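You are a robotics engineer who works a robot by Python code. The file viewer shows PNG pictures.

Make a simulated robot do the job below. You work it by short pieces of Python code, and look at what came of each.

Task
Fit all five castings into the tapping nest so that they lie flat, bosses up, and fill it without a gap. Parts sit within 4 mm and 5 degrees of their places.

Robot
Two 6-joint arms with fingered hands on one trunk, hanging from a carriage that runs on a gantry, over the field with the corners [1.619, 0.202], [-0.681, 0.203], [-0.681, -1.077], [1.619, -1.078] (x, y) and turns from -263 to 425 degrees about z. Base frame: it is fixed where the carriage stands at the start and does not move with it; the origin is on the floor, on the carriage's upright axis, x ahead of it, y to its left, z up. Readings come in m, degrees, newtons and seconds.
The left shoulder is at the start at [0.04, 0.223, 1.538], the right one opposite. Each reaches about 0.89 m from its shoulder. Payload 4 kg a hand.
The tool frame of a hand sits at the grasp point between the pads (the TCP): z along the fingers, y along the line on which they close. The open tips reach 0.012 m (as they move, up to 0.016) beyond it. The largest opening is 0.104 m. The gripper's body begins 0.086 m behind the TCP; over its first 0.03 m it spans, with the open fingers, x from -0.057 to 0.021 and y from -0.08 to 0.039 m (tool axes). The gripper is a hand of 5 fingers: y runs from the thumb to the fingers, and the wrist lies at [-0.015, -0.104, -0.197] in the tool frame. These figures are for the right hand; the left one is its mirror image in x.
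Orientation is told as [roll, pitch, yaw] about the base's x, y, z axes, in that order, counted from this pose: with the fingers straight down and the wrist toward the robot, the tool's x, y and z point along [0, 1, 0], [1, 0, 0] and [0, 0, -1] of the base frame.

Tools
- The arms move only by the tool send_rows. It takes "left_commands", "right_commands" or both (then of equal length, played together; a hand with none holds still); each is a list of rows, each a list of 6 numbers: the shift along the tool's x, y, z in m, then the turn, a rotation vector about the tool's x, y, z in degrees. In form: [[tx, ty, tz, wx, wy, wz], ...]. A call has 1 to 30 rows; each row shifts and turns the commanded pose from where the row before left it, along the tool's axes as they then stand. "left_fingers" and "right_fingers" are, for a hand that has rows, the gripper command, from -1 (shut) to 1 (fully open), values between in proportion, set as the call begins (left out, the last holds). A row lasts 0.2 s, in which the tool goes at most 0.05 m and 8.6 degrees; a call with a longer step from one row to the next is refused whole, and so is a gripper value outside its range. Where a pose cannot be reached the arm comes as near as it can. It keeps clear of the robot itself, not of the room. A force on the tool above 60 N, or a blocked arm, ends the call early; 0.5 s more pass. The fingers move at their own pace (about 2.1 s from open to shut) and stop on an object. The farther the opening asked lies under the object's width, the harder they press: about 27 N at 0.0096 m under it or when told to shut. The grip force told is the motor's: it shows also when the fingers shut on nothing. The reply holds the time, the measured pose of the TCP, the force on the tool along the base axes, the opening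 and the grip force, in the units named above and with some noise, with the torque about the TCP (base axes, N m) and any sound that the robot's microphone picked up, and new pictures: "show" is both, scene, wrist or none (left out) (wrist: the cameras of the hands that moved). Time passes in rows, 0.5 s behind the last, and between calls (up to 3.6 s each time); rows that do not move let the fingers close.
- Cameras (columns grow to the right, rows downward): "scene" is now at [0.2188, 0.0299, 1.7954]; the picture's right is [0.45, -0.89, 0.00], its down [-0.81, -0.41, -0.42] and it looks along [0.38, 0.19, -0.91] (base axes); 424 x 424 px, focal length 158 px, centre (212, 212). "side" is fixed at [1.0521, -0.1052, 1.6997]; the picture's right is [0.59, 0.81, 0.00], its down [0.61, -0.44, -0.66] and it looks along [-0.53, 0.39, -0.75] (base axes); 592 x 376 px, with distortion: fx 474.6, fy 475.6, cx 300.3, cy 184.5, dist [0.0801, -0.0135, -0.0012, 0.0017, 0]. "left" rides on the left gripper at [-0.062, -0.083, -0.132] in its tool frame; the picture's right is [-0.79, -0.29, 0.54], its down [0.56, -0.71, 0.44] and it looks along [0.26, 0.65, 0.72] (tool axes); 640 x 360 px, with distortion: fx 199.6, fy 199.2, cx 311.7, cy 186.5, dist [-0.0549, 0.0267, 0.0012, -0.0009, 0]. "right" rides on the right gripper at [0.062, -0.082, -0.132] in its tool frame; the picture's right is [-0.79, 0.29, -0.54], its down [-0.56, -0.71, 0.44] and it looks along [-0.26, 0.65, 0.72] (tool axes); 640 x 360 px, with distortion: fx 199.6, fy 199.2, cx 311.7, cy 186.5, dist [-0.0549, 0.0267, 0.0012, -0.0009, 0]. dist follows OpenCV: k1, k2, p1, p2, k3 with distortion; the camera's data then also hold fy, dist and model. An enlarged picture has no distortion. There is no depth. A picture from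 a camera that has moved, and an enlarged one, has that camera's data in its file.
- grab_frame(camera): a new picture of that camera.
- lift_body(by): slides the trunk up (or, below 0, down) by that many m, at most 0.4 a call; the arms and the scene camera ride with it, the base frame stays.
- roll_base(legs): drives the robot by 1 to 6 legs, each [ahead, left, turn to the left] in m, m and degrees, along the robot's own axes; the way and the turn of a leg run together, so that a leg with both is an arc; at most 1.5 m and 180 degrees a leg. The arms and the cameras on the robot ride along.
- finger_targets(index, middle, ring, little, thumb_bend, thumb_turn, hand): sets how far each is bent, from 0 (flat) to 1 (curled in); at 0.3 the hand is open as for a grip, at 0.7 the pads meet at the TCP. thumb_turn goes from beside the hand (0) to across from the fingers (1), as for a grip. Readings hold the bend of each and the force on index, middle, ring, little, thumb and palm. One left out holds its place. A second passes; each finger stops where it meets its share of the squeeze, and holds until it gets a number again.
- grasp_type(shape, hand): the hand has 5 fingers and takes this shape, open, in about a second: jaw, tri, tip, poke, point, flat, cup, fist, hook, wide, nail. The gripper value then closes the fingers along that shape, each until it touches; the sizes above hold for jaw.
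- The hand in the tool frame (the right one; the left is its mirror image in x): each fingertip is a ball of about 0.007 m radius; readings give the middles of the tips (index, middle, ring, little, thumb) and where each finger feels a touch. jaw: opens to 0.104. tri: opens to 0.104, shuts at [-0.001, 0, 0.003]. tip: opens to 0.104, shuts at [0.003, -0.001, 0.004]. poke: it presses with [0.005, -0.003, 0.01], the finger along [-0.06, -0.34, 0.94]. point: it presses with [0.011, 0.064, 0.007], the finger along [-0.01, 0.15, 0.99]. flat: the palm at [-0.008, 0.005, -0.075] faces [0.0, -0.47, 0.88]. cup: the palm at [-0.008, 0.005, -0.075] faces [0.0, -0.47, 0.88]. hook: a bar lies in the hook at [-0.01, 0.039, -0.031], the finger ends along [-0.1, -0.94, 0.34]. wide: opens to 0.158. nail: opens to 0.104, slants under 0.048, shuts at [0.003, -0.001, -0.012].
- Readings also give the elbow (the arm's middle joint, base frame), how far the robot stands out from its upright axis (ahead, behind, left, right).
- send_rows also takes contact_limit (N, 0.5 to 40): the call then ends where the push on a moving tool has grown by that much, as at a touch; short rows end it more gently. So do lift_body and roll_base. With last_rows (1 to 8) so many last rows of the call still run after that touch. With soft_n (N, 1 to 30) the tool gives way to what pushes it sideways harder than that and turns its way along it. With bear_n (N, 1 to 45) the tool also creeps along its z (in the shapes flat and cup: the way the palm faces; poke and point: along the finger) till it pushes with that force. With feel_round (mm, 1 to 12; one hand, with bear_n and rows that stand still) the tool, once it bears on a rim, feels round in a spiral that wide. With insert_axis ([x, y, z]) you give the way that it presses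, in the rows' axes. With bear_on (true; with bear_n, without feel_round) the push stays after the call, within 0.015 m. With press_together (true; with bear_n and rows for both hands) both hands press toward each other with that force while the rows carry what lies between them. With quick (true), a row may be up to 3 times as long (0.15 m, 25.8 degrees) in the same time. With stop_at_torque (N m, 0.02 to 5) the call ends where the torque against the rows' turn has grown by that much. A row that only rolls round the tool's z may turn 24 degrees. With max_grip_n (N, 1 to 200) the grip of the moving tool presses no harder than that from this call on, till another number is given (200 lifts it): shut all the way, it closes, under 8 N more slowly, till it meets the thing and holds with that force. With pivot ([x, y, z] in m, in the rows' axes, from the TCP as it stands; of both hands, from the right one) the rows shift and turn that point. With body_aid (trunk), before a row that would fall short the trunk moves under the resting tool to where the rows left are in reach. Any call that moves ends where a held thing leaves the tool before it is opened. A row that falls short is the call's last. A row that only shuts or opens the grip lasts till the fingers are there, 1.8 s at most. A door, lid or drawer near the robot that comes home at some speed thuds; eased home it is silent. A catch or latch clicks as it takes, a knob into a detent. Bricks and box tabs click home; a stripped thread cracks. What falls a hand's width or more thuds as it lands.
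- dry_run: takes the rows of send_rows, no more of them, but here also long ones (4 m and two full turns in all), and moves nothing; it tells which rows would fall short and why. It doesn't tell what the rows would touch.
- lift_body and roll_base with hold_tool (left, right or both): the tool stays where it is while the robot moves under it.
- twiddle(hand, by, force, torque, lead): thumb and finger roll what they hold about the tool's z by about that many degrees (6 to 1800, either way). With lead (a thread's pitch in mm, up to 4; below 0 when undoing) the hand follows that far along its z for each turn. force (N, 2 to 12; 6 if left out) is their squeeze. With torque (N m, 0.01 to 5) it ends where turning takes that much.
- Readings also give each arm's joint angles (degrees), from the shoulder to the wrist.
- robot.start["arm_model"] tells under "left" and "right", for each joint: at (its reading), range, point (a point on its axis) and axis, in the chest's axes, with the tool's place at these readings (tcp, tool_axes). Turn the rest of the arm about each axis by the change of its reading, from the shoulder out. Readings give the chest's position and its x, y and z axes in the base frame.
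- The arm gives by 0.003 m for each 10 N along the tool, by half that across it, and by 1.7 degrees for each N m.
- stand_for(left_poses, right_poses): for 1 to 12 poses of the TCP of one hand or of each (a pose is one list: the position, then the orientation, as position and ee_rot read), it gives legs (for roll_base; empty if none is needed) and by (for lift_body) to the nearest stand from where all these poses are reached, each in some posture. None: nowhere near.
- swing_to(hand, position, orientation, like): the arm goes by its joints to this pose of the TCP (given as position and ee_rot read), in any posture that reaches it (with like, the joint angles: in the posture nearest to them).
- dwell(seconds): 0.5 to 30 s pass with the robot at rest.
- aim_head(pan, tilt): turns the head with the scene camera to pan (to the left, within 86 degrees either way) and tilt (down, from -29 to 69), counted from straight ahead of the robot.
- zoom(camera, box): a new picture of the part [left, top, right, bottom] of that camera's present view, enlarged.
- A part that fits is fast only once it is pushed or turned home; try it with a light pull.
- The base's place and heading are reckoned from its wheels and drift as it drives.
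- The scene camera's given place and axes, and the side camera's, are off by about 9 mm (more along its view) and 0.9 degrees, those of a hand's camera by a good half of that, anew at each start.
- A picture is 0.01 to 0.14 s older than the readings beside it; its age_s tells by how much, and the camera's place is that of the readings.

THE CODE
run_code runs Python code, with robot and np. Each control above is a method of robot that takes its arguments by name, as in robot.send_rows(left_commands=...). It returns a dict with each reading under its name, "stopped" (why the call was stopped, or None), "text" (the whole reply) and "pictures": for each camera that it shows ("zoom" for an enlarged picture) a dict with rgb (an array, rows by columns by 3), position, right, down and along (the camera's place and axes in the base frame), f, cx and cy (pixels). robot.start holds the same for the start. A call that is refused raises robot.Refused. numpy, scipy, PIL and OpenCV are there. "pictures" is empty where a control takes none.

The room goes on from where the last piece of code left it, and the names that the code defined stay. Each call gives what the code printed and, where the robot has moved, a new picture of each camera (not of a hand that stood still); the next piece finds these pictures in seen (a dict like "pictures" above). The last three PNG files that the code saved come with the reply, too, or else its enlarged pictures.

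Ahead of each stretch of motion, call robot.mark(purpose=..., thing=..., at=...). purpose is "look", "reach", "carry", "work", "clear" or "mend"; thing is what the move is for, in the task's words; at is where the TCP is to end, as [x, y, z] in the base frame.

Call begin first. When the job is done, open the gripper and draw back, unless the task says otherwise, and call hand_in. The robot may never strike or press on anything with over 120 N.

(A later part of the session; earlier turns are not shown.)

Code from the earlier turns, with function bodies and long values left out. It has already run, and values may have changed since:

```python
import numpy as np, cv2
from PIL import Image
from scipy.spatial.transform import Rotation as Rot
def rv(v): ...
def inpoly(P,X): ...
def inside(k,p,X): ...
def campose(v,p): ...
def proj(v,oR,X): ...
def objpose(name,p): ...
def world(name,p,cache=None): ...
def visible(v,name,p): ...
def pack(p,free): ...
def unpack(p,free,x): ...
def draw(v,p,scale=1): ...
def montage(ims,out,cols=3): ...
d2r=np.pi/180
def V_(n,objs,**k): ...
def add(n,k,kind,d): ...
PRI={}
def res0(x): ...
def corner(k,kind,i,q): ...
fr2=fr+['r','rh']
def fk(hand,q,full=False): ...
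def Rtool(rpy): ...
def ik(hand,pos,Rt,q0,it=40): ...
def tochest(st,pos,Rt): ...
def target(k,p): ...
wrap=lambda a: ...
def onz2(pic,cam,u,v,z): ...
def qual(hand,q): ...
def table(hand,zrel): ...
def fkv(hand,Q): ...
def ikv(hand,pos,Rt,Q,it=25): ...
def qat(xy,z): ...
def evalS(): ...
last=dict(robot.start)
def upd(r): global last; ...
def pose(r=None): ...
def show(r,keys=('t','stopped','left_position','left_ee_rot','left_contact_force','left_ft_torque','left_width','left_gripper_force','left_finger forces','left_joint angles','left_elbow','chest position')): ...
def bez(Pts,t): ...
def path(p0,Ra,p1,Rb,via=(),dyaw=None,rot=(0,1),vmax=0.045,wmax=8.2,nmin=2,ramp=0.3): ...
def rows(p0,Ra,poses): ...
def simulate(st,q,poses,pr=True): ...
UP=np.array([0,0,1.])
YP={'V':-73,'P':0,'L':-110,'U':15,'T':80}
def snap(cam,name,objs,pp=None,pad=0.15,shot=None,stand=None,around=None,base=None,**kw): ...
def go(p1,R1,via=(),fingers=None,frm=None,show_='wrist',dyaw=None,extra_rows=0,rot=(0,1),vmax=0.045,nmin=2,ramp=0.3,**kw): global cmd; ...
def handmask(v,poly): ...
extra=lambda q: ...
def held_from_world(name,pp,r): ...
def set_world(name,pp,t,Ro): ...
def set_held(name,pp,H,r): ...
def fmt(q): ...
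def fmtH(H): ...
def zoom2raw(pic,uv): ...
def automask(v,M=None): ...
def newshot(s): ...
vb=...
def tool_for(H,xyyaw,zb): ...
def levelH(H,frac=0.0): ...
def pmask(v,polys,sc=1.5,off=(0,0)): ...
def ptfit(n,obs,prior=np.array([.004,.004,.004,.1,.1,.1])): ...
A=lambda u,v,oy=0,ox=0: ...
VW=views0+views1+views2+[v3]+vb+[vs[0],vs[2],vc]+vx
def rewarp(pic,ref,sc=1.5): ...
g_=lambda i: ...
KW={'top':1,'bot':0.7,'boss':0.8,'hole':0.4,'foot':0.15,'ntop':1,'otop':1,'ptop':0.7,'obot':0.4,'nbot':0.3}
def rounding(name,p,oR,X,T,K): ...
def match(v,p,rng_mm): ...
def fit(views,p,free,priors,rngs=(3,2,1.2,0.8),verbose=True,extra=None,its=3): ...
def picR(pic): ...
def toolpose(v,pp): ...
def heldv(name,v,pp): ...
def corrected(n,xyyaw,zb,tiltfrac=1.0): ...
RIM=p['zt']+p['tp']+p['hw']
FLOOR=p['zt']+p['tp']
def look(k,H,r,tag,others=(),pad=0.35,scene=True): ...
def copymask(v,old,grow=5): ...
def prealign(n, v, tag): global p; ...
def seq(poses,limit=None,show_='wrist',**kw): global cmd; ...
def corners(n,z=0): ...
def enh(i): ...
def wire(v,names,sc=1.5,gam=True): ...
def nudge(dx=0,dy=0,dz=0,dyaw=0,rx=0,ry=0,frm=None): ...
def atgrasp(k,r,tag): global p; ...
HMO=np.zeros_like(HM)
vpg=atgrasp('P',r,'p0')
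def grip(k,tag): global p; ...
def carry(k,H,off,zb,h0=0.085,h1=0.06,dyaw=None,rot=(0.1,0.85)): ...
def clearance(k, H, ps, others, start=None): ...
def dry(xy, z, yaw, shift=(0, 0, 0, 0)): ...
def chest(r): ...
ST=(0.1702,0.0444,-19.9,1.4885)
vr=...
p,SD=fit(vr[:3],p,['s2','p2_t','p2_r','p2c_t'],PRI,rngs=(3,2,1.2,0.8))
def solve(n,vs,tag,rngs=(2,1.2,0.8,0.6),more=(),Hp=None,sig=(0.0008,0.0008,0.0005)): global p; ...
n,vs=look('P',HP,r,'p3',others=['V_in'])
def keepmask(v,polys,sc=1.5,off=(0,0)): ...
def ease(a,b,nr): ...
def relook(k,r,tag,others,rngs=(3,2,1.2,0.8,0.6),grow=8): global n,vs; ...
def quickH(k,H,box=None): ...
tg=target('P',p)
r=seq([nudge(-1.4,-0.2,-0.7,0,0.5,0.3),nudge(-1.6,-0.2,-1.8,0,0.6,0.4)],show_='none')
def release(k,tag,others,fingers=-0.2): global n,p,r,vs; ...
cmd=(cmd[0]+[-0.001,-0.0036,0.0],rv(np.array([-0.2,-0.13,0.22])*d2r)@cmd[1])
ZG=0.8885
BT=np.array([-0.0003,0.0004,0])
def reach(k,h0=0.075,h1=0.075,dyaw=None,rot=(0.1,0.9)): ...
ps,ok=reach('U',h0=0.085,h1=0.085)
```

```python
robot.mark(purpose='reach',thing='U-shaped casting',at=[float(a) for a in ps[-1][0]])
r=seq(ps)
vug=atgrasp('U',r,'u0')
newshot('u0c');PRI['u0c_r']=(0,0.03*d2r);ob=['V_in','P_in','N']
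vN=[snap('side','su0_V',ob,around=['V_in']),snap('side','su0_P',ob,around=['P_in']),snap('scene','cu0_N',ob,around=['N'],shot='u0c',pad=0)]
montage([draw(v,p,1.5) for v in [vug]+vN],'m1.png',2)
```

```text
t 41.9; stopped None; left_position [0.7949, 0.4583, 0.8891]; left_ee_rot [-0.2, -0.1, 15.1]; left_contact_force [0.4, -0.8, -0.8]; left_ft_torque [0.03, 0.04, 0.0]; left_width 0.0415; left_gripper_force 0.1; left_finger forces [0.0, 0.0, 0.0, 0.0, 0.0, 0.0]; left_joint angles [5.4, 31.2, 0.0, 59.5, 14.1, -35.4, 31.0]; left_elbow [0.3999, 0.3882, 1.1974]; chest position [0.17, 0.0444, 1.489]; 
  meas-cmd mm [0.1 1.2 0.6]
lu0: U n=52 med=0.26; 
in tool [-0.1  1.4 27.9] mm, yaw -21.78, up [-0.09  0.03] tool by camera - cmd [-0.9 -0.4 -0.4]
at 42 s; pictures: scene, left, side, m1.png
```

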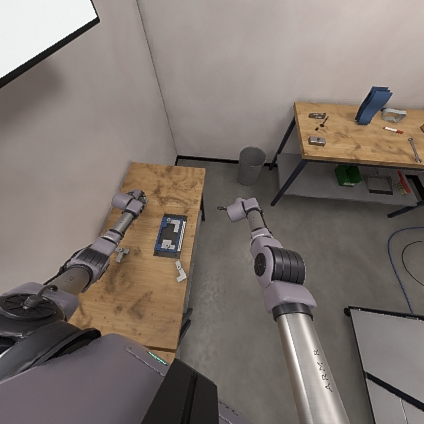

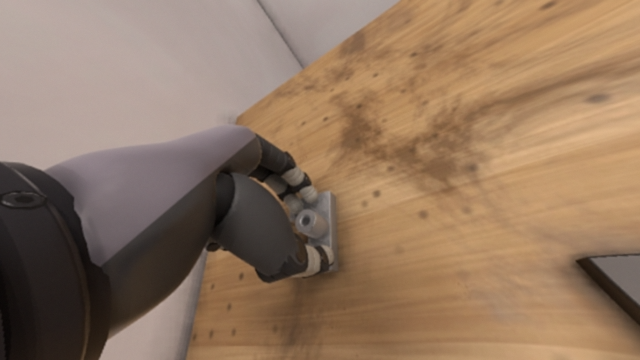

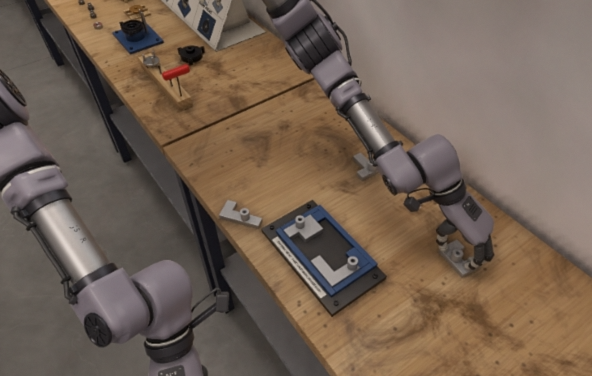

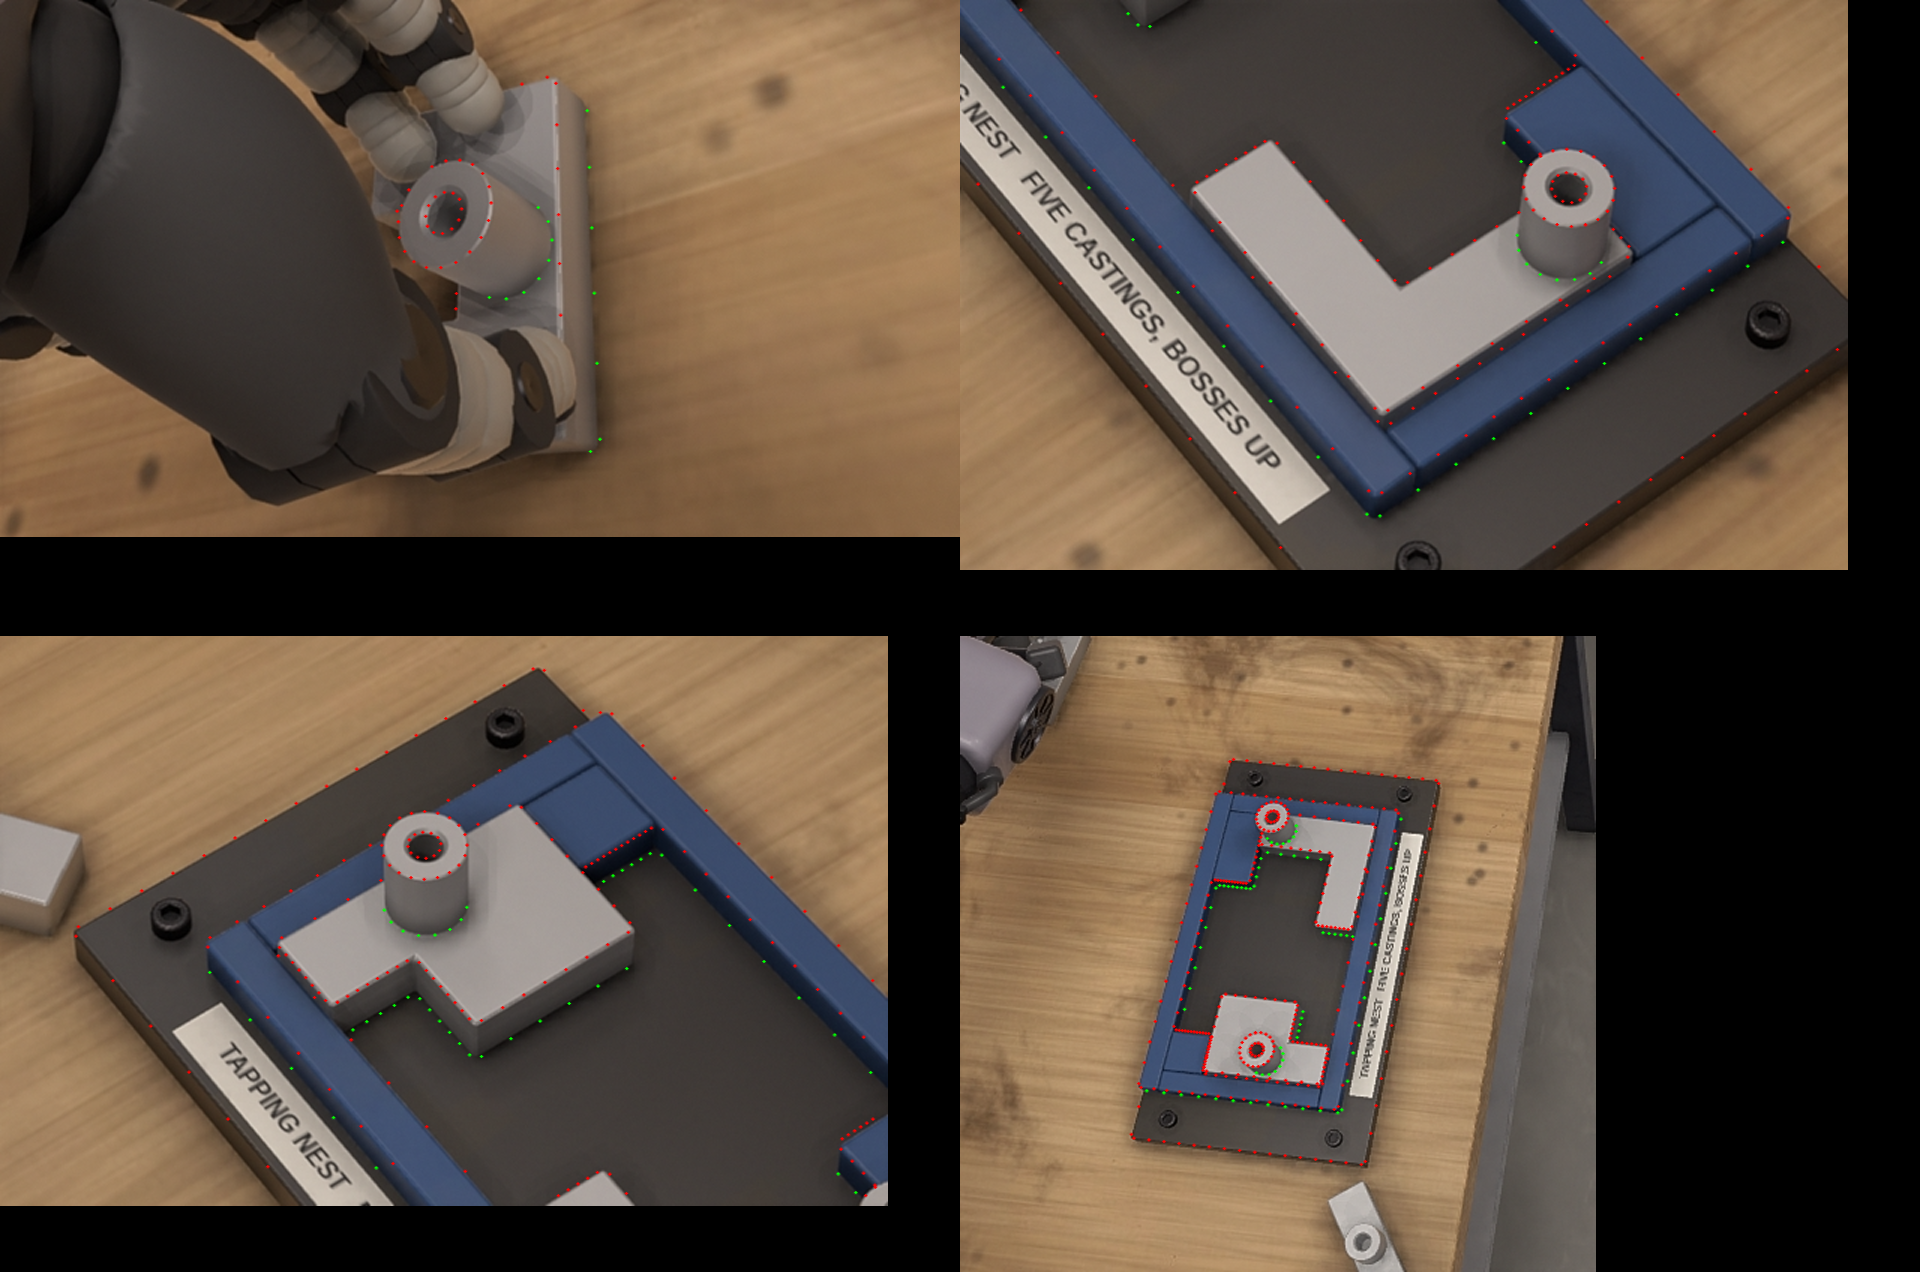

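```python
vp6=[dict(v) for v in vs]
VW2=[v for v in VW if not any(o.startswith('V_') for o in v['objs'])]+[dict(vb[0],objs=['N','V_b0'],fit=['N'])]+vN+vp6[:2]+[vpg,vug]+vr[:2]
for v in VW:
    if v['name'] in ('lv1_a',): VW2.append(dict(v,fit=['N']))
used=sorted({v.get('shot') for v in VW2 if v.get('shot')});SH2=[s+e for s in used for e in ('_t','_r')]
KW['bot']=0.4
p2,SD=fit(VW2,p,fr2+SH2+['s0','V_in','P_in'],PRI,rngs=(1.2,0.9,0.7,0.7),extra=extra,verbose=True)
for k in fr2+['s0','V_in','P_in']: print(k,np.round(p2[k],5),np.round(p[k],5),np.round(SD[k],4))
```

```text
s_P: P n=103 med=0.16; 
s_U: U n=101 med=0.12; 
s_T: T n=106 med=0.12; 
s_V: V n=100 med=0.23; 
s_L: L n=66 med=0.15; 
s_n1: N n=169 med=0.15; 
s_n2: N n=92 med=0.15; 
s_n3: N n=141 med=0.15; 
s_n4: N n=100 med=0.17; 
c_1: P n=103 med=0.24; U n=108 med=0.24; 
c_2: T n=128 med=0.16; V n=101 med=0.20; L n=97 med=0.37; 
c_n: N n=263 med=0.21; 
l_P: P n=85 med=0.18; 
l_U: U n=110 med=0.24; 
l_T: T n=114 med=0.17; 
l_V: V n=74 med=0.26; 
l_L: L n=90 med=0.30; 
l_n: N n=269 med=0.17; 
r_n1: N n=80 med=0.11; 
r_n2: N n=126 med=0.17; 
r_P: P n=87 med=0.18; 
l1_N: N n=268 med=0.17; 
l1_T: T n=121 med=0.18; 
l1_V: V n=77 med=0.23; 
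l1_L: L n=82 med=0.31; 
l1_U: U n=110 med=0.27; 
l1_P: P n=85 med=0.20; 
l2_V: V n=84 med=0.10; 
l3_V: V n=65 med=0.13; 
lb_L: L n=93 med=0.26; 
cb_L: L n=98 med=0.33; 
cb_T: T n=125 med=0.18; 
cb_P: P n=98 med=0.20; 
sb_L: L n=90 med=0.15; 
lv1_P: P n=91 med=0.24; 
lv1_U: U n=93 med=0.18; 
lb_N: N n=199 med=0.22; 
su0_V: V_in n=77 med=0.10; P_in n=3 med=0.32; N n=98 med=0.25; 
su0_P: V_in n=8 med=0.07; P_in n=98 med=0.22; N n=112 med=0.13; 
cu0_N: V_in n=90 med=0.14; P_in n=93 med=0.18; N n=230 med=0.20; 
lp6_a: P_in n=70 med=0.20; N n=25 med=0.24; 
lp6_b: P_in n=70 med=0.23; N n=114 med=0.12; V_in n=91 med=0.39; 
lp0: P n=77 med=0.21; 
lu0: U n=51 med=0.23; 
lp2_U: U n=95 med=0.21; 
cp2_L: L n=98 med=0.27; 
lv1_a: N n=134 med=0.14; 
py -0.00989 -0.00985 0.0001
c 0.02406 0.02398 0.0
g 0.00048 0.00051 0.0
h 0.01418 0.0145 0.0001
hb 0.02215 0.02203 0.0001
zt 0.86037 0.8602 0.0007
tp 0.01216 0.01249 0.0001
hw 0.01022 0.01015 0.0001
w 0.01202 0.01201 0.0
e 0.00027 0.00026 0.0
pa 0.12454 0.12407 0.0002
pb 0.07052 0.0703 0.0001
P [0.9097 0.314  0.2573] [0.9088 0.3138 0.2573] [0.0005 0.0005 0.0025]
U [ 0.7958  0.4576 -0.1189] [ 0.7952  0.4569 -0.1183] [0.0004 0.0004 0.0023]
T [ 0.5035  0.4908 -0.0636] [ 0.5038  0.4899 -0.0632] [0.0005 0.0005 0.0023]
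V [ 0.3104  0.3115 -0.8784] [ 0.3114  0.311  -0.8784] [0.0006 0.0006 0.0023]
L [0.451  0.165  0.6198] [0.4517 0.165  0.6198] [0.0005 0.0005 0.0021]
N [0.6197 0.2582 0.001 ] [0.6197 0.258  0.0016] [0.0003 0.0003 0.0015]
side_t [-0.0033 -0.0035 -0.0096] [-0.0028 -0.0029 -0.0066] [0.001  0.0008 0.0016]
side_r [ 0.012  -0.0102  0.0016] [ 0.0121 -0.0108  0.0012] [0.0005 0.0011 0.0011]
scene_t [0.0038 0.0086 0.01  ] [0.0035 0.0091 0.0128] [0.0011 0.0011 0.0015]
scene_r [0.004  0.008  0.0093] [0.0041 0.0075 0.0087] [0.0009 0.0011 0.0014]
left_t [-0.0009  0.0004 -0.0034] [-0.0008  0.0006 -0.0028] [0.0005 0.0004 0.0006]
left_r [-0.0055  0.0037 -0.0029] [-0.0058  0.0029 -0.0033] [0.0012 0.0012 0.0013]
right_t [ 0.0013 -0.0061 -0.0089] [-0.0001 -0.006  -0.0089] [0.0009 0.0007 0.0007]
right_r [-0.0069 -0.0027 -0.0006] [-0.0065 -0.0031 -0.0009] [0.001  0.0016 0.0015]
r 0.01002 0.00997 0.0
rh 0.00387 0.00385 0.0001
s0 [-0.0009  0.0003 -0.0004] [-0.0001 -0.0005 -0.0004] [0.0006 0.0007 0.0007]
V_in [0.6924 0.2697 1.5575] [0.6925 0.2693 1.5521] [0.0003 0.0003 0.0028]
P_in [ 0.5477  0.2455 -0.0045] [ 0.5479  0.2451 -0.0002] [0.0003 0.0004 0.0034]
at 42 s; pictures: none, as the robot has not moved
```

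```python
p=p2;RIM=p['zt']+p['tp']+p['hw'];FLOOR=p['zt']+p['tp'];TOP=FLOOR+p['h'];print(RIM,FLOOR,TOP);print(corners('V_in'));print(corners('P_in'))
HU,v_=grip('U','u1')
ps=carry('U',HU,[-0.004,0,0],TOP+0.005,h0=0.07,h1=0.055);clearance('U',HU,ps,['N','V_in','P_in'])
Image.fromarray(draw(v_,p,1.5)).save('m1.png')
```

```text
0.882748725742653 0.8725246268717619 0.8867054465233795
[[167.7  -0.2  -0. ]
 [168.7  71.   -0. ]
 [145.6  71.3  -0. ]
 [144.9  23.2  -0. ]
 [ 96.8  23.9  -0. ]
 [ 96.4   0.8  -0. ]]
[[ 0.5 -0.  -0. ]
 [23.6 -0.2 -0. ]
 [23.7 23.9 -0. ]
 [47.8 23.8 -0. ]
 [48.1 70.9 -0. ]
 [ 0.9 71.2 -0. ]]
t 43.6; stopped None; left_position [0.7946, 0.458, 0.8887]; left_ee_rot [-0.1, -0.1, 15.1]; left_contact_force [0.4, 1.1, 0.2]; left_ft_torque [0.03, -0.04, 0.0]; left_width 0.013; left_gripper_force 18.6; left_finger forces [10.1, 10.4, 0.0, 0.1, 17.6, 0.0]; left_joint angles [5.4, 31.1, 0.0, 59.5, 14.0, -35.4, 31.1]; left_elbow [0.3999, 0.3882, 1.1974]; chest position [0.17, 0.0443, 1.489]; 
[[-0.0059, 0.0111, 0.0035], [0.0107, 0.0082, 0.004], [0.0253, -0.0068, -0.0591], [0.0417, -0.0101, -0.0637], [0.0005, -0.0164, 0.0028]] [[-0.003, 0.0085, 0.0029], [0.0062, 0.005, 0.0061], None, None, [-0.0001, -0.0111, 0.0026]]
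lu1: U_u1 n=51 med=0.20; 
in tool [ 0.3 -0.4 27.9] mm, yaw -21.66, up [-0.09  0.09]
13 [(795, 457, 896), (791, 453, 916), (776, 431, 937), (754, 402, 949), (732, 372, 956), (710, 341, 960), (687, 311, 960), (665, 280, 956), (646, 254, 945), (640, 246, 927), (640, 246, 921), (640, 246, 920), (640, 246, 920)]
sigma 0.076 margin 25 maxy 0.453 maxstep 10 [-15.   2.   0. 100. -26. -58.  52.] elbow [0.23 0.28 1.15]
every row is in reach
left fingertips at the last pose, as now bent (base frame): [[0.652, 0.245, 0.916], [0.644, 0.258, 0.915], [0.624, 0.268, 0.977], [0.615, 0.281, 0.983], [0.625, 0.24, 0.917]]
clearance mm [99, 99, 99, 99, 99, 99, 49, 19, 8, 8, 6, 5, 5]
at 44 s; pictures: scene, left, side, m1.png
```

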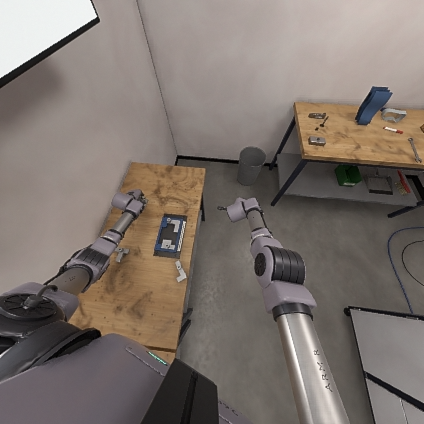

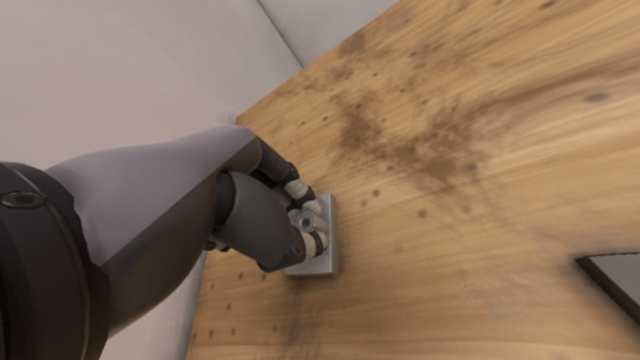

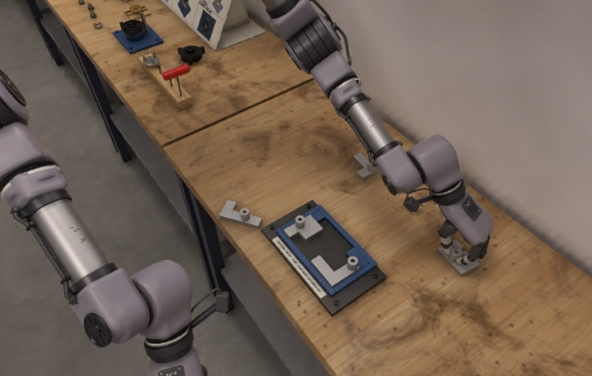

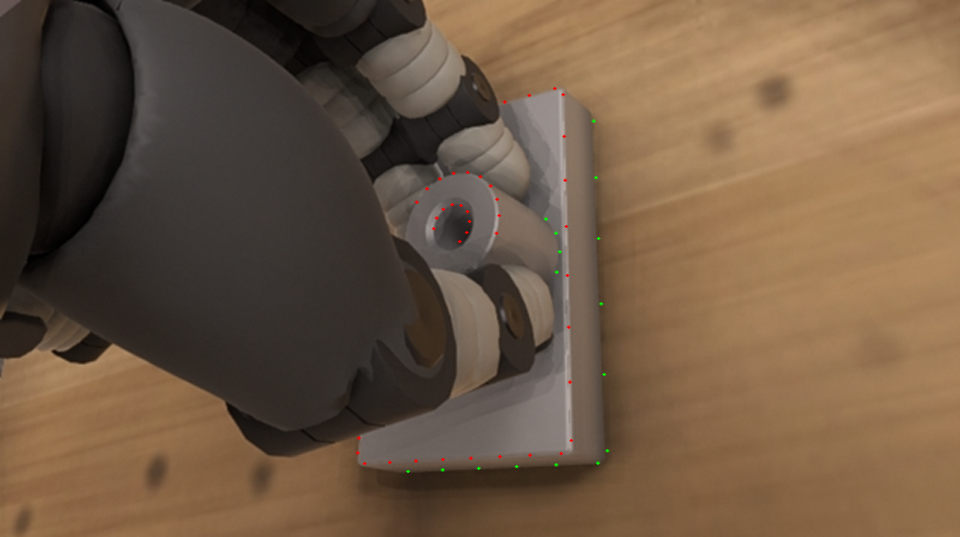

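```python
g,R=tool_for(levelH(HU,0),target('U',p)+[-0.004,0.001,0],TOP+0.005)
ps=path(*cmd,g,R,via=[cmd[0]+0.045*UP,cmd[0]+0.075*UP,g+[-0.02,0.02,0.065],g+[-0.003,0.003,0.04]],rot=(0.1,0.85),ramp=0.2,vmax=0.04)
ps=ps[:-1]+[((ps[-2][0]*0.25+ps[-1][0]*0.75),R),ps[-1],ps[-1]];clearance('U',HU,ps,['N','V_in','P_in'])
t=robot.dry_run(left_commands=rows(*cmd,ps))['text'];assert t.startswith('every'),t
robot.mark(purpose='carry',thing='U-shaped casting',at=[float(a) for a in (*target('U',p)[:2],FLOOR+0.028)])
r=seq(ps)
n,vs=look('U',HU,r,'u2',others=['V_in','P_in'])
prealign(n,vs[:2],'u2')
montage([draw(v,p,1.5) for v in vs],'m1.png',2)
```

```text
clearance mm [99, 99, 99, 99, 99, 99, 52, 22, 14, 16, 10, 9, 9]
t 46.4; stopped None; left_position [0.6398, 0.2472, 0.9182]; left_ee_rot [-0.1, 0.1, 21.5]; left_contact_force [0.1, 0.7, -0.9]; left_ft_torque [0.01, 0.02, -0.01]; left_width 0.0093; left_gripper_force 27.3; left_finger forces [15.0, 14.4, 0.0, 0.0, 24.4, 0.1]; left_joint angles [-15.5, 2.6, 0.0, 99.6, -25.6, -58.2, 51.5]; left_elbow [0.229, 0.2726, 1.1492]; chest position [0.17, 0.0443, 1.489]; 
  meas-cmd mm [-0.4  0.2 -1.4]
at 46 s; pictures: scene, left, side, m1.png
```

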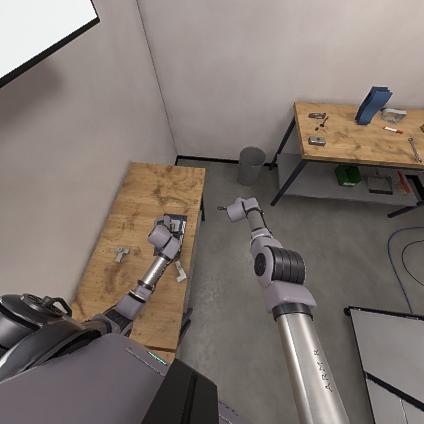

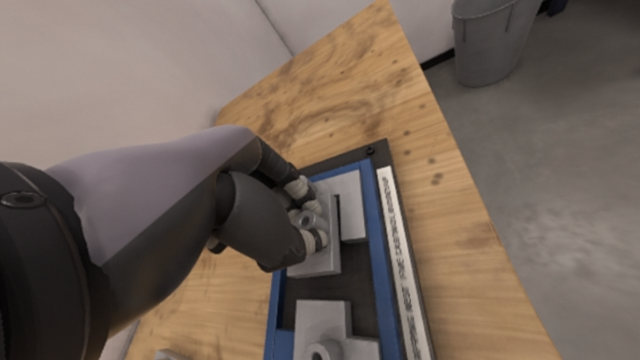

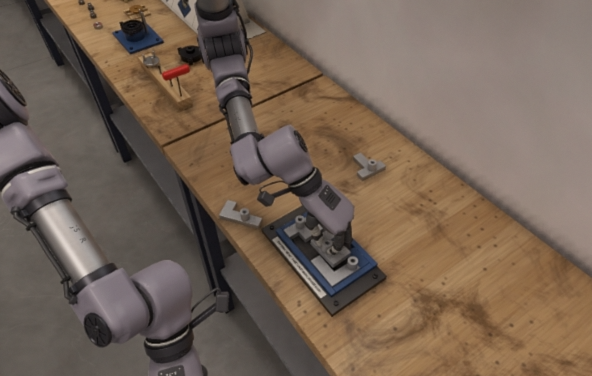

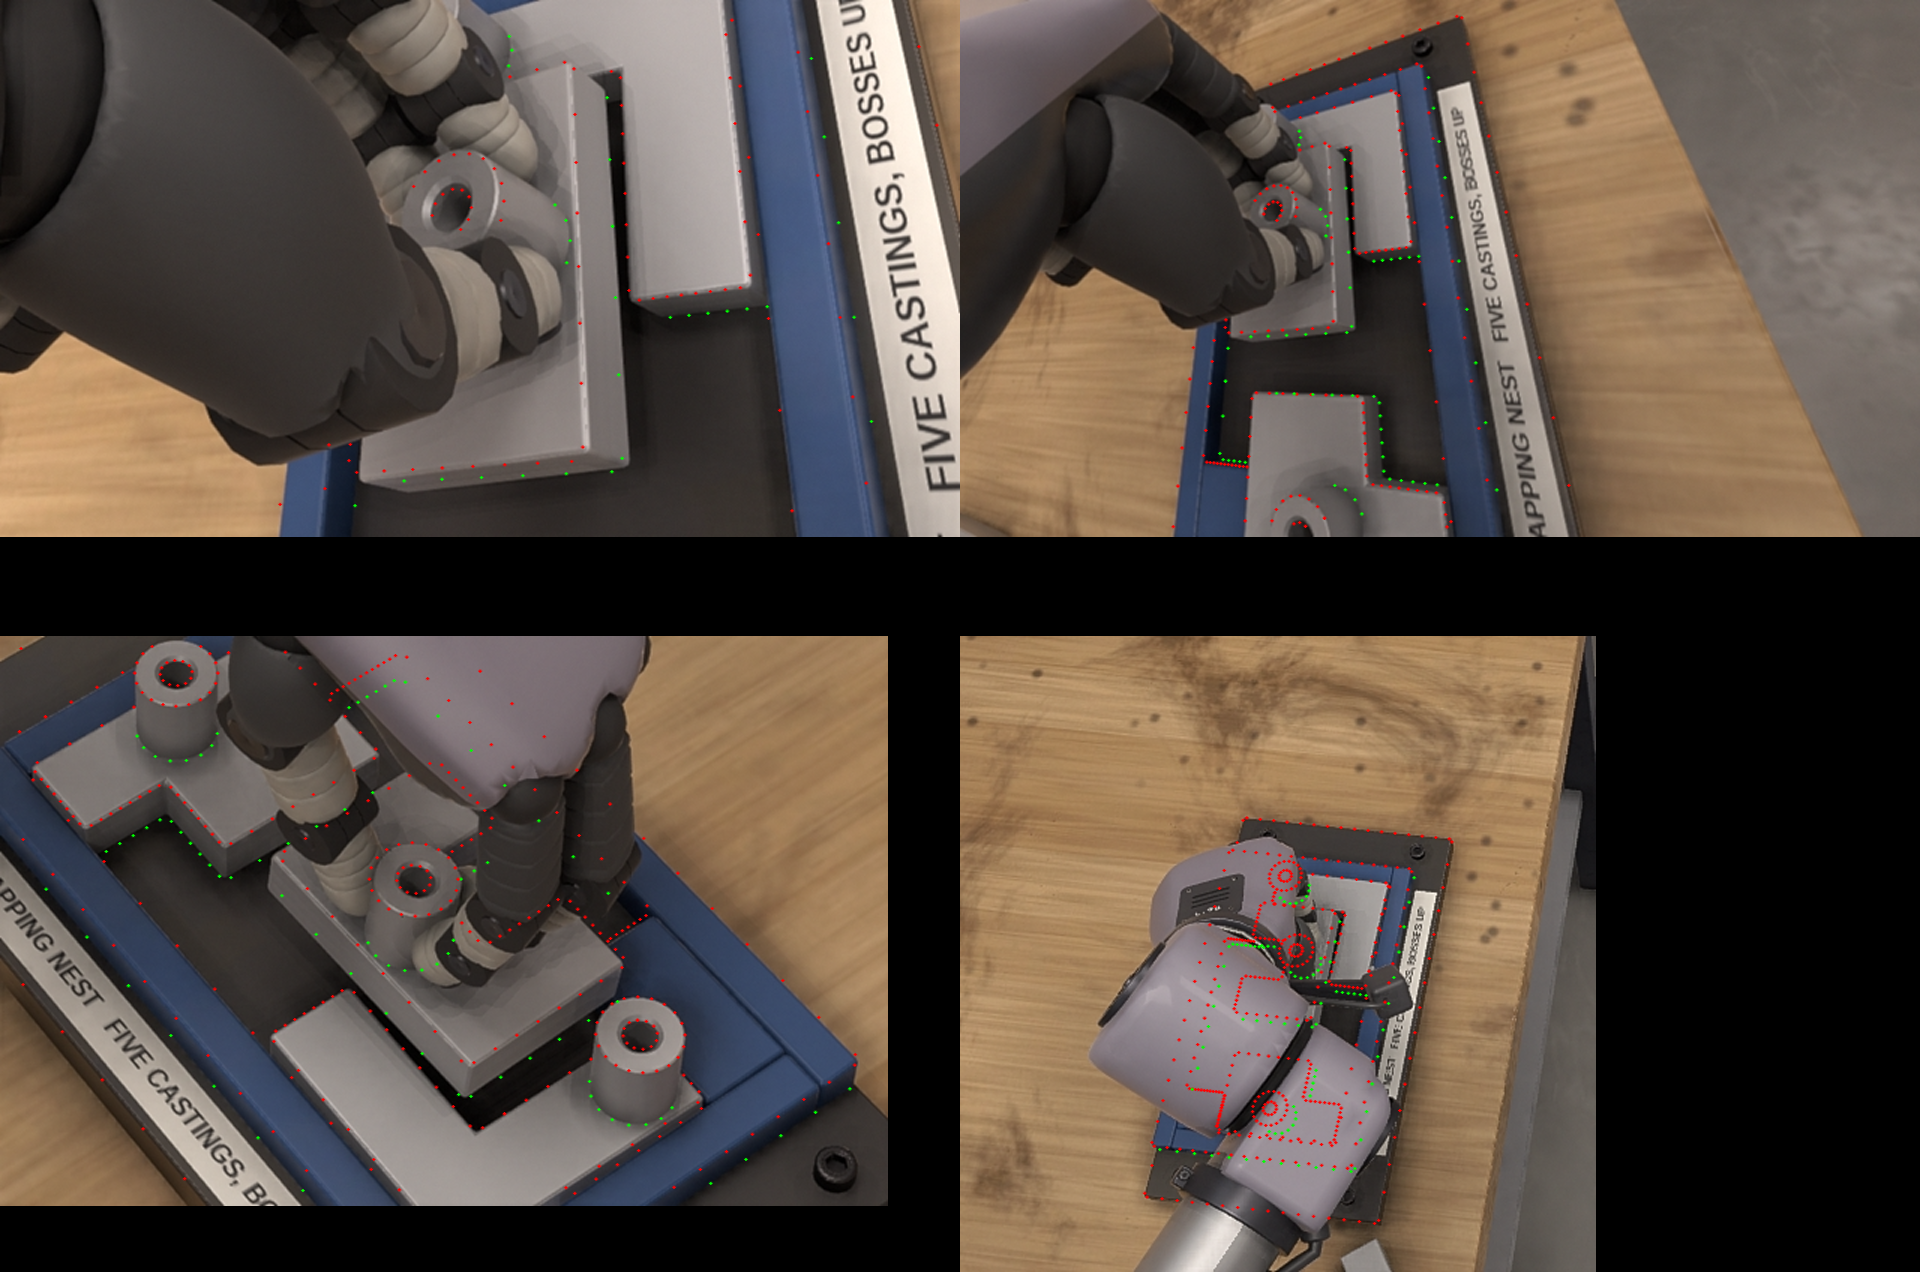

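```python
pmask(vs[2],[[(228,636),(660,636),(645,860),(612,935),(570,915),(520,955),(480,992),(430,990),(410,965),(425,930),(455,905),(475,890),(475,815),(385,760),(345,720),(360,780),(385,820),(372,870),(372,915),(335,915),(300,860),(270,830),(265,770),(215,725)]],off=(0,636))
keepmask(vs[3],[[(1300,800),(1480,800),(1470,960),(1370,960),(1345,978),(1322,978),(1322,900),(1305,870)]],off=(960,636))
solve(n,vs,'u2',rngs=(3,2,1.2,0.8,0.6),more=['u2c_t'],Hp=HU);print(corners(n))
montage([wire(v,[n,'N','V_in']) for v in (vs[0],vs[2])],'m1.png',2)
```

```text
lu2_a: U_u2 n=56 med=0.15; N n=23 med=0.16; V_in n=32 med=0.18; 
lu2_b: U_u2 n=58 med=0.20; N n=94 med=0.22; V_in n=43 med=0.12; P_in n=61 med=0.25; 
su2: U_u2 n=74 med=0.20; N n=69 med=0.18; V_in n=71 med=0.14; P_in n=77 med=0.22; 
cu2: U_u2 n=9 med=0.38; N n=37 med=0.20; V_in n=21 med=0.08; 
U_u2 xyz [638.  244.7 891.5] mm yaw 2.64 tilt [-2.67  2.72] | sd xyz [0.1 0.2 0.2] mm yaw 0.24 tilt [0.29 0.28]
shot [-0.14 -0.45  0.53] [-0.01 -0.01  0.01]
off target mm [-5.7  -1.41] yaw 2.58
in tool [-0.9 -1.5 27.3] mm, yaw -18.96, up [1.44 3.33] | tool by camera - cmd [-1.  -0.9 -0.7] [-0.11  0.15 -0.18]
[[ 67.6  21.6  21.3]
 [138.6  24.7  17.7]
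 [136.5  71.8  15.7]
 [113.4  70.8  16.8]
 [114.5  46.8  17.9]
 [ 89.6  45.7  19.1]
 [ 88.5  69.7  18. ]
 [ 65.4  68.7  19.2]]
at 46 s; pictures: m1.png
```

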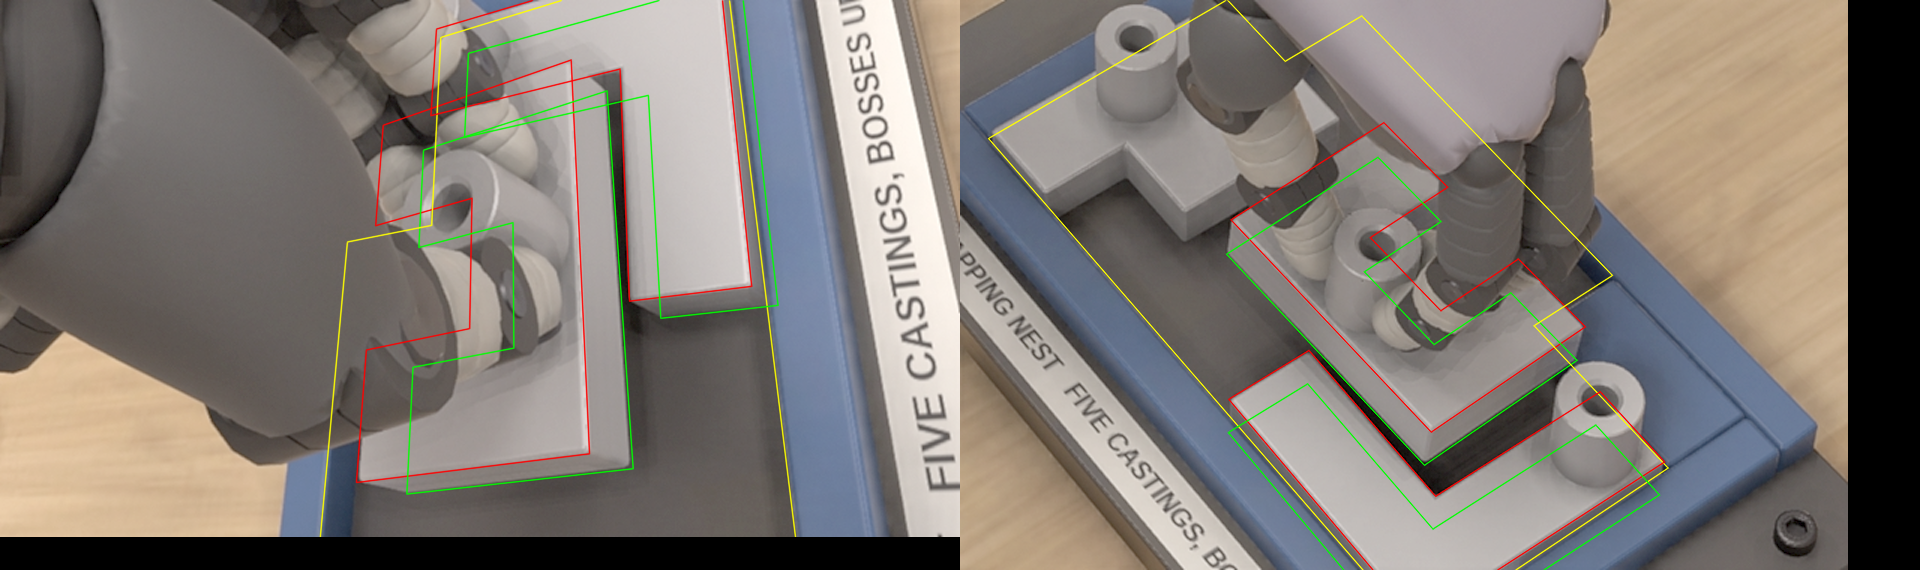

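```python
ps=ease(cmd,corrected(n,target('U',p)+[-0.0008,0.0016,0.4*d2r],TOP+0.0015),3)
b_=corrected(n,target('U',p)+[-0.0008,0.0016,0.4*d2r],RIM+0.0022)
ps[-1]=(ps[-1][0]-0.001*UP,ps[-1][1]);ps+=[b_,b_]
r=seq(ps)
relook('U',r,'u3',['V_in','P_in'])
```

```text
t 47.6; stopped None; left_position [0.6434, 0.2485, 0.9133]; left_ee_rot [1.4, -3.5, 19.9]; left_contact_force [-0.5, -0.1, -1.7]; left_ft_torque [0.01, 0.02, 0.01]; left_width 0.0093; left_gripper_force 27.1; left_finger forces [14.9, 14.4, 0.0, 0.0, 24.3, 0.1]; left_joint angles [-16.1, 2.0, 0.0, 97.0, -30.7, -53.2, 53.0]; left_elbow [0.2237, 0.275, 1.1495]; chest position [0.1701, 0.0444, 1.489]; 
  meas-cmd mm [-0.4 -0.2  0.2]
lu3_a: U_u3 n=56 med=0.16; N n=22 med=0.14; V_in n=32 med=0.18; 
lu3_b: U_u3 n=58 med=0.16; N n=98 med=0.25; V_in n=38 med=0.17; P_in n=45 med=0.23; 
su3: U_u3 n=49 med=0.18; N n=61 med=0.17; V_in n=73 med=0.10; P_in n=59 med=0.25; 
cu3: U_u3 n=7 med=0.19; N n=38 med=0.19; V_in n=19 med=0.10; 
U_u3 xyz [643.4 247.6 886.2] mm yaw 0.94 tilt [-0.13 -0.14] | sd xyz [0.2 0.2 0.2] mm yaw 0.27 tilt [0.32 0.33]
shot [-0.39 -0.48  0.35] [-0.01  0.02  0.02]
off target mm [-0.32  1.49] yaw 0.89
in tool [-1.1 -1.6 27.1] mm, yaw -18.96, up [1.47 3.29] | tool by camera - cmd [-0.5 -0.6  0.1] [-0.21  0.08  0.32]
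[[ 72.5  25.5  13.6]
 [143.7  26.6  13.7]
 [143.   73.7  13.6]
 [119.9  73.4  13.6]
 [120.3  49.3  13.6]
 [ 95.3  48.9  13.6]
 [ 94.9  73.   13.5]
 [ 71.8  72.6  13.5]]
at 48 s; pictures: scene, left, side, m1.png
```

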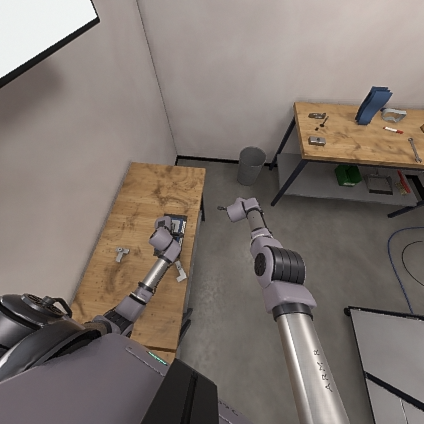

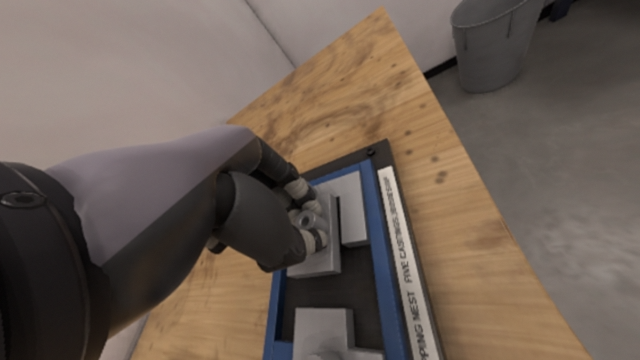

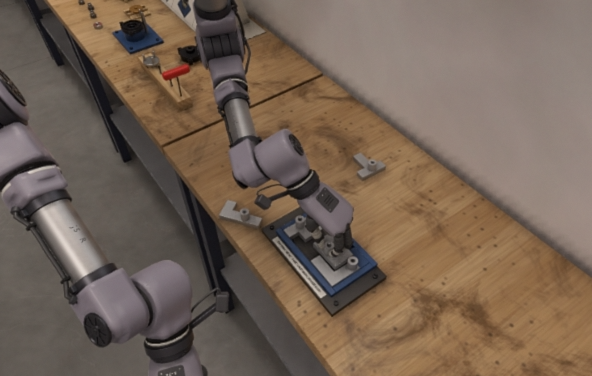

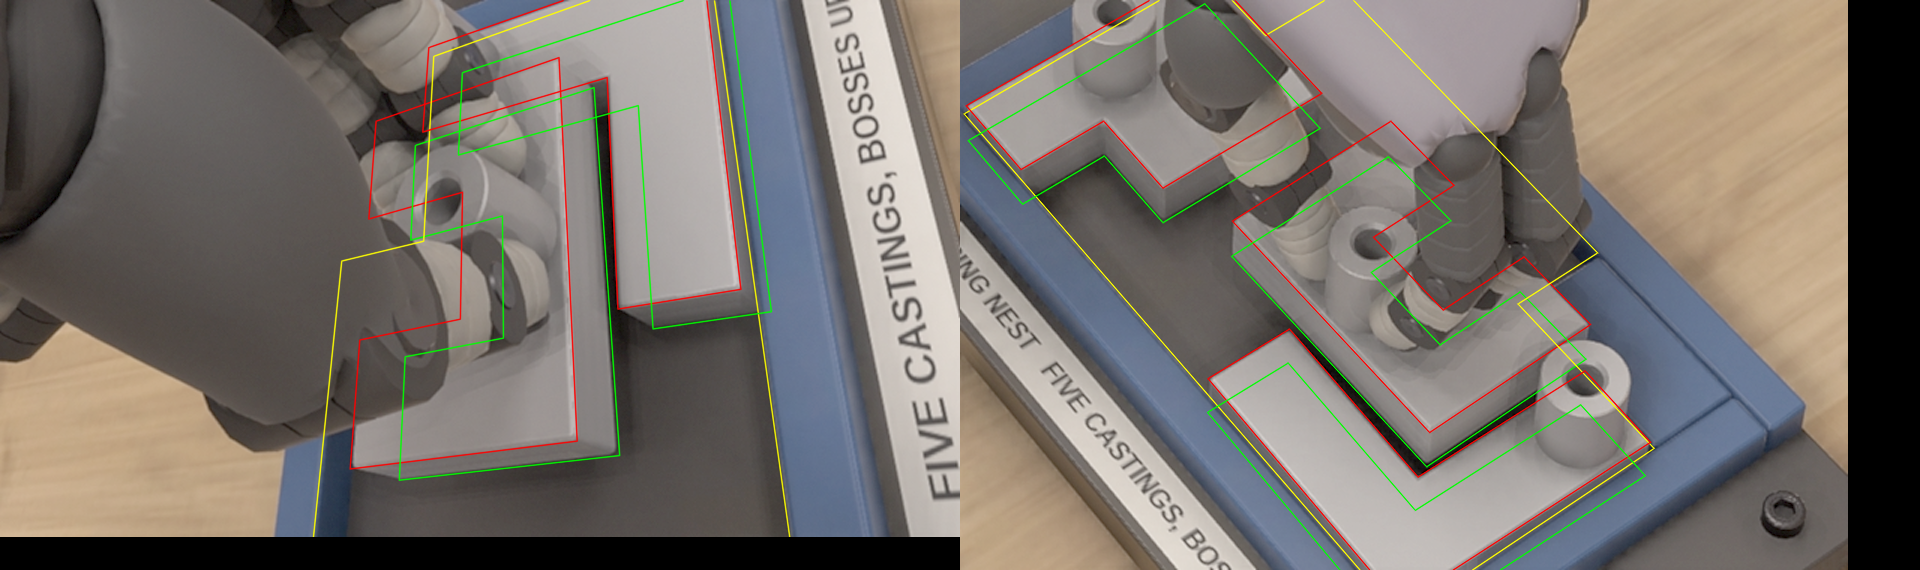

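```python
a_=corrected(n,target('U',p)+[-0.0003,0.0002,-0.5*d2r],RIM+0.0024);b_=corrected(n,target('U',p)+[-0.0003,0.0002,-0.5*d2r],RIM+0.0009)
r=seq([a_,b_])
relook('U',r,'u4',['V_in','P_in'],grow=0)
```

```text
t 48.2; stopped None; left_position [0.6437, 0.248, 0.91]; left_ee_rot [1.7, -3.7, 18.3]; left_contact_force [-0.2, 0.3, -1.6]; left_ft_torque [-0.01, 0.0, 0.0]; left_width 0.0093; left_gripper_force 27.2; left_finger forces [14.9, 14.5, 0.0, 0.0, 24.3, 0.1]; left_joint angles [-16.1, 1.9, 0.0, 96.5, -30.6, -52.2, 51.6]; left_elbow [0.2237, 0.275, 1.1495]; chest position [0.1701, 0.0444, 1.489]; 
  meas-cmd mm [-0.2  0.7 -0.6]
lu4_a: U_u4 n=51 med=0.17; N n=24 med=0.13; V_in n=31 med=0.13; 
lu4_b: U_u4 n=54 med=0.18; N n=97 med=0.20; V_in n=38 med=0.19; P_in n=44 med=0.17; 
su4: U_u4 n=46 med=0.24; N n=65 med=0.15; V_in n=73 med=0.10; P_in n=57 med=0.25; 
cu4: U_u4 n=7 med=0.27; N n=36 med=0.19; V_in n=17 med=0.10; 
U_u4 xyz [643.3 246.8 883.3] mm yaw -0.45 tilt [ 0.53 -0.12] | sd xyz [0.2 0.2 0.2] mm yaw 0.29 tilt [0.34 0.37]
shot [ 0.    1.05 -0.5 ] [0.08 0.07 0.05]
off target mm [-0.47  0.67] yaw -0.51
in tool [-1.  -1.5 27.3] mm, yaw -18.92, up [1.42 3.23] | tool by camera - cmd [-0.8 -0.5 -0. ] [ 0.25 -0.01  0.27]
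[[ 72.1  25.5  10.6]
 [143.3  24.9  10.7]
 [143.7  72.1  11.2]
 [120.6  72.3  11.1]
 [120.4  48.2  10.9]
 [ 95.4  48.4  10.9]
 [ 95.6  72.5  11.1]
 [ 72.5  72.7  11. ]]
at 48 s; pictures: scene, left, side, m1.png
```

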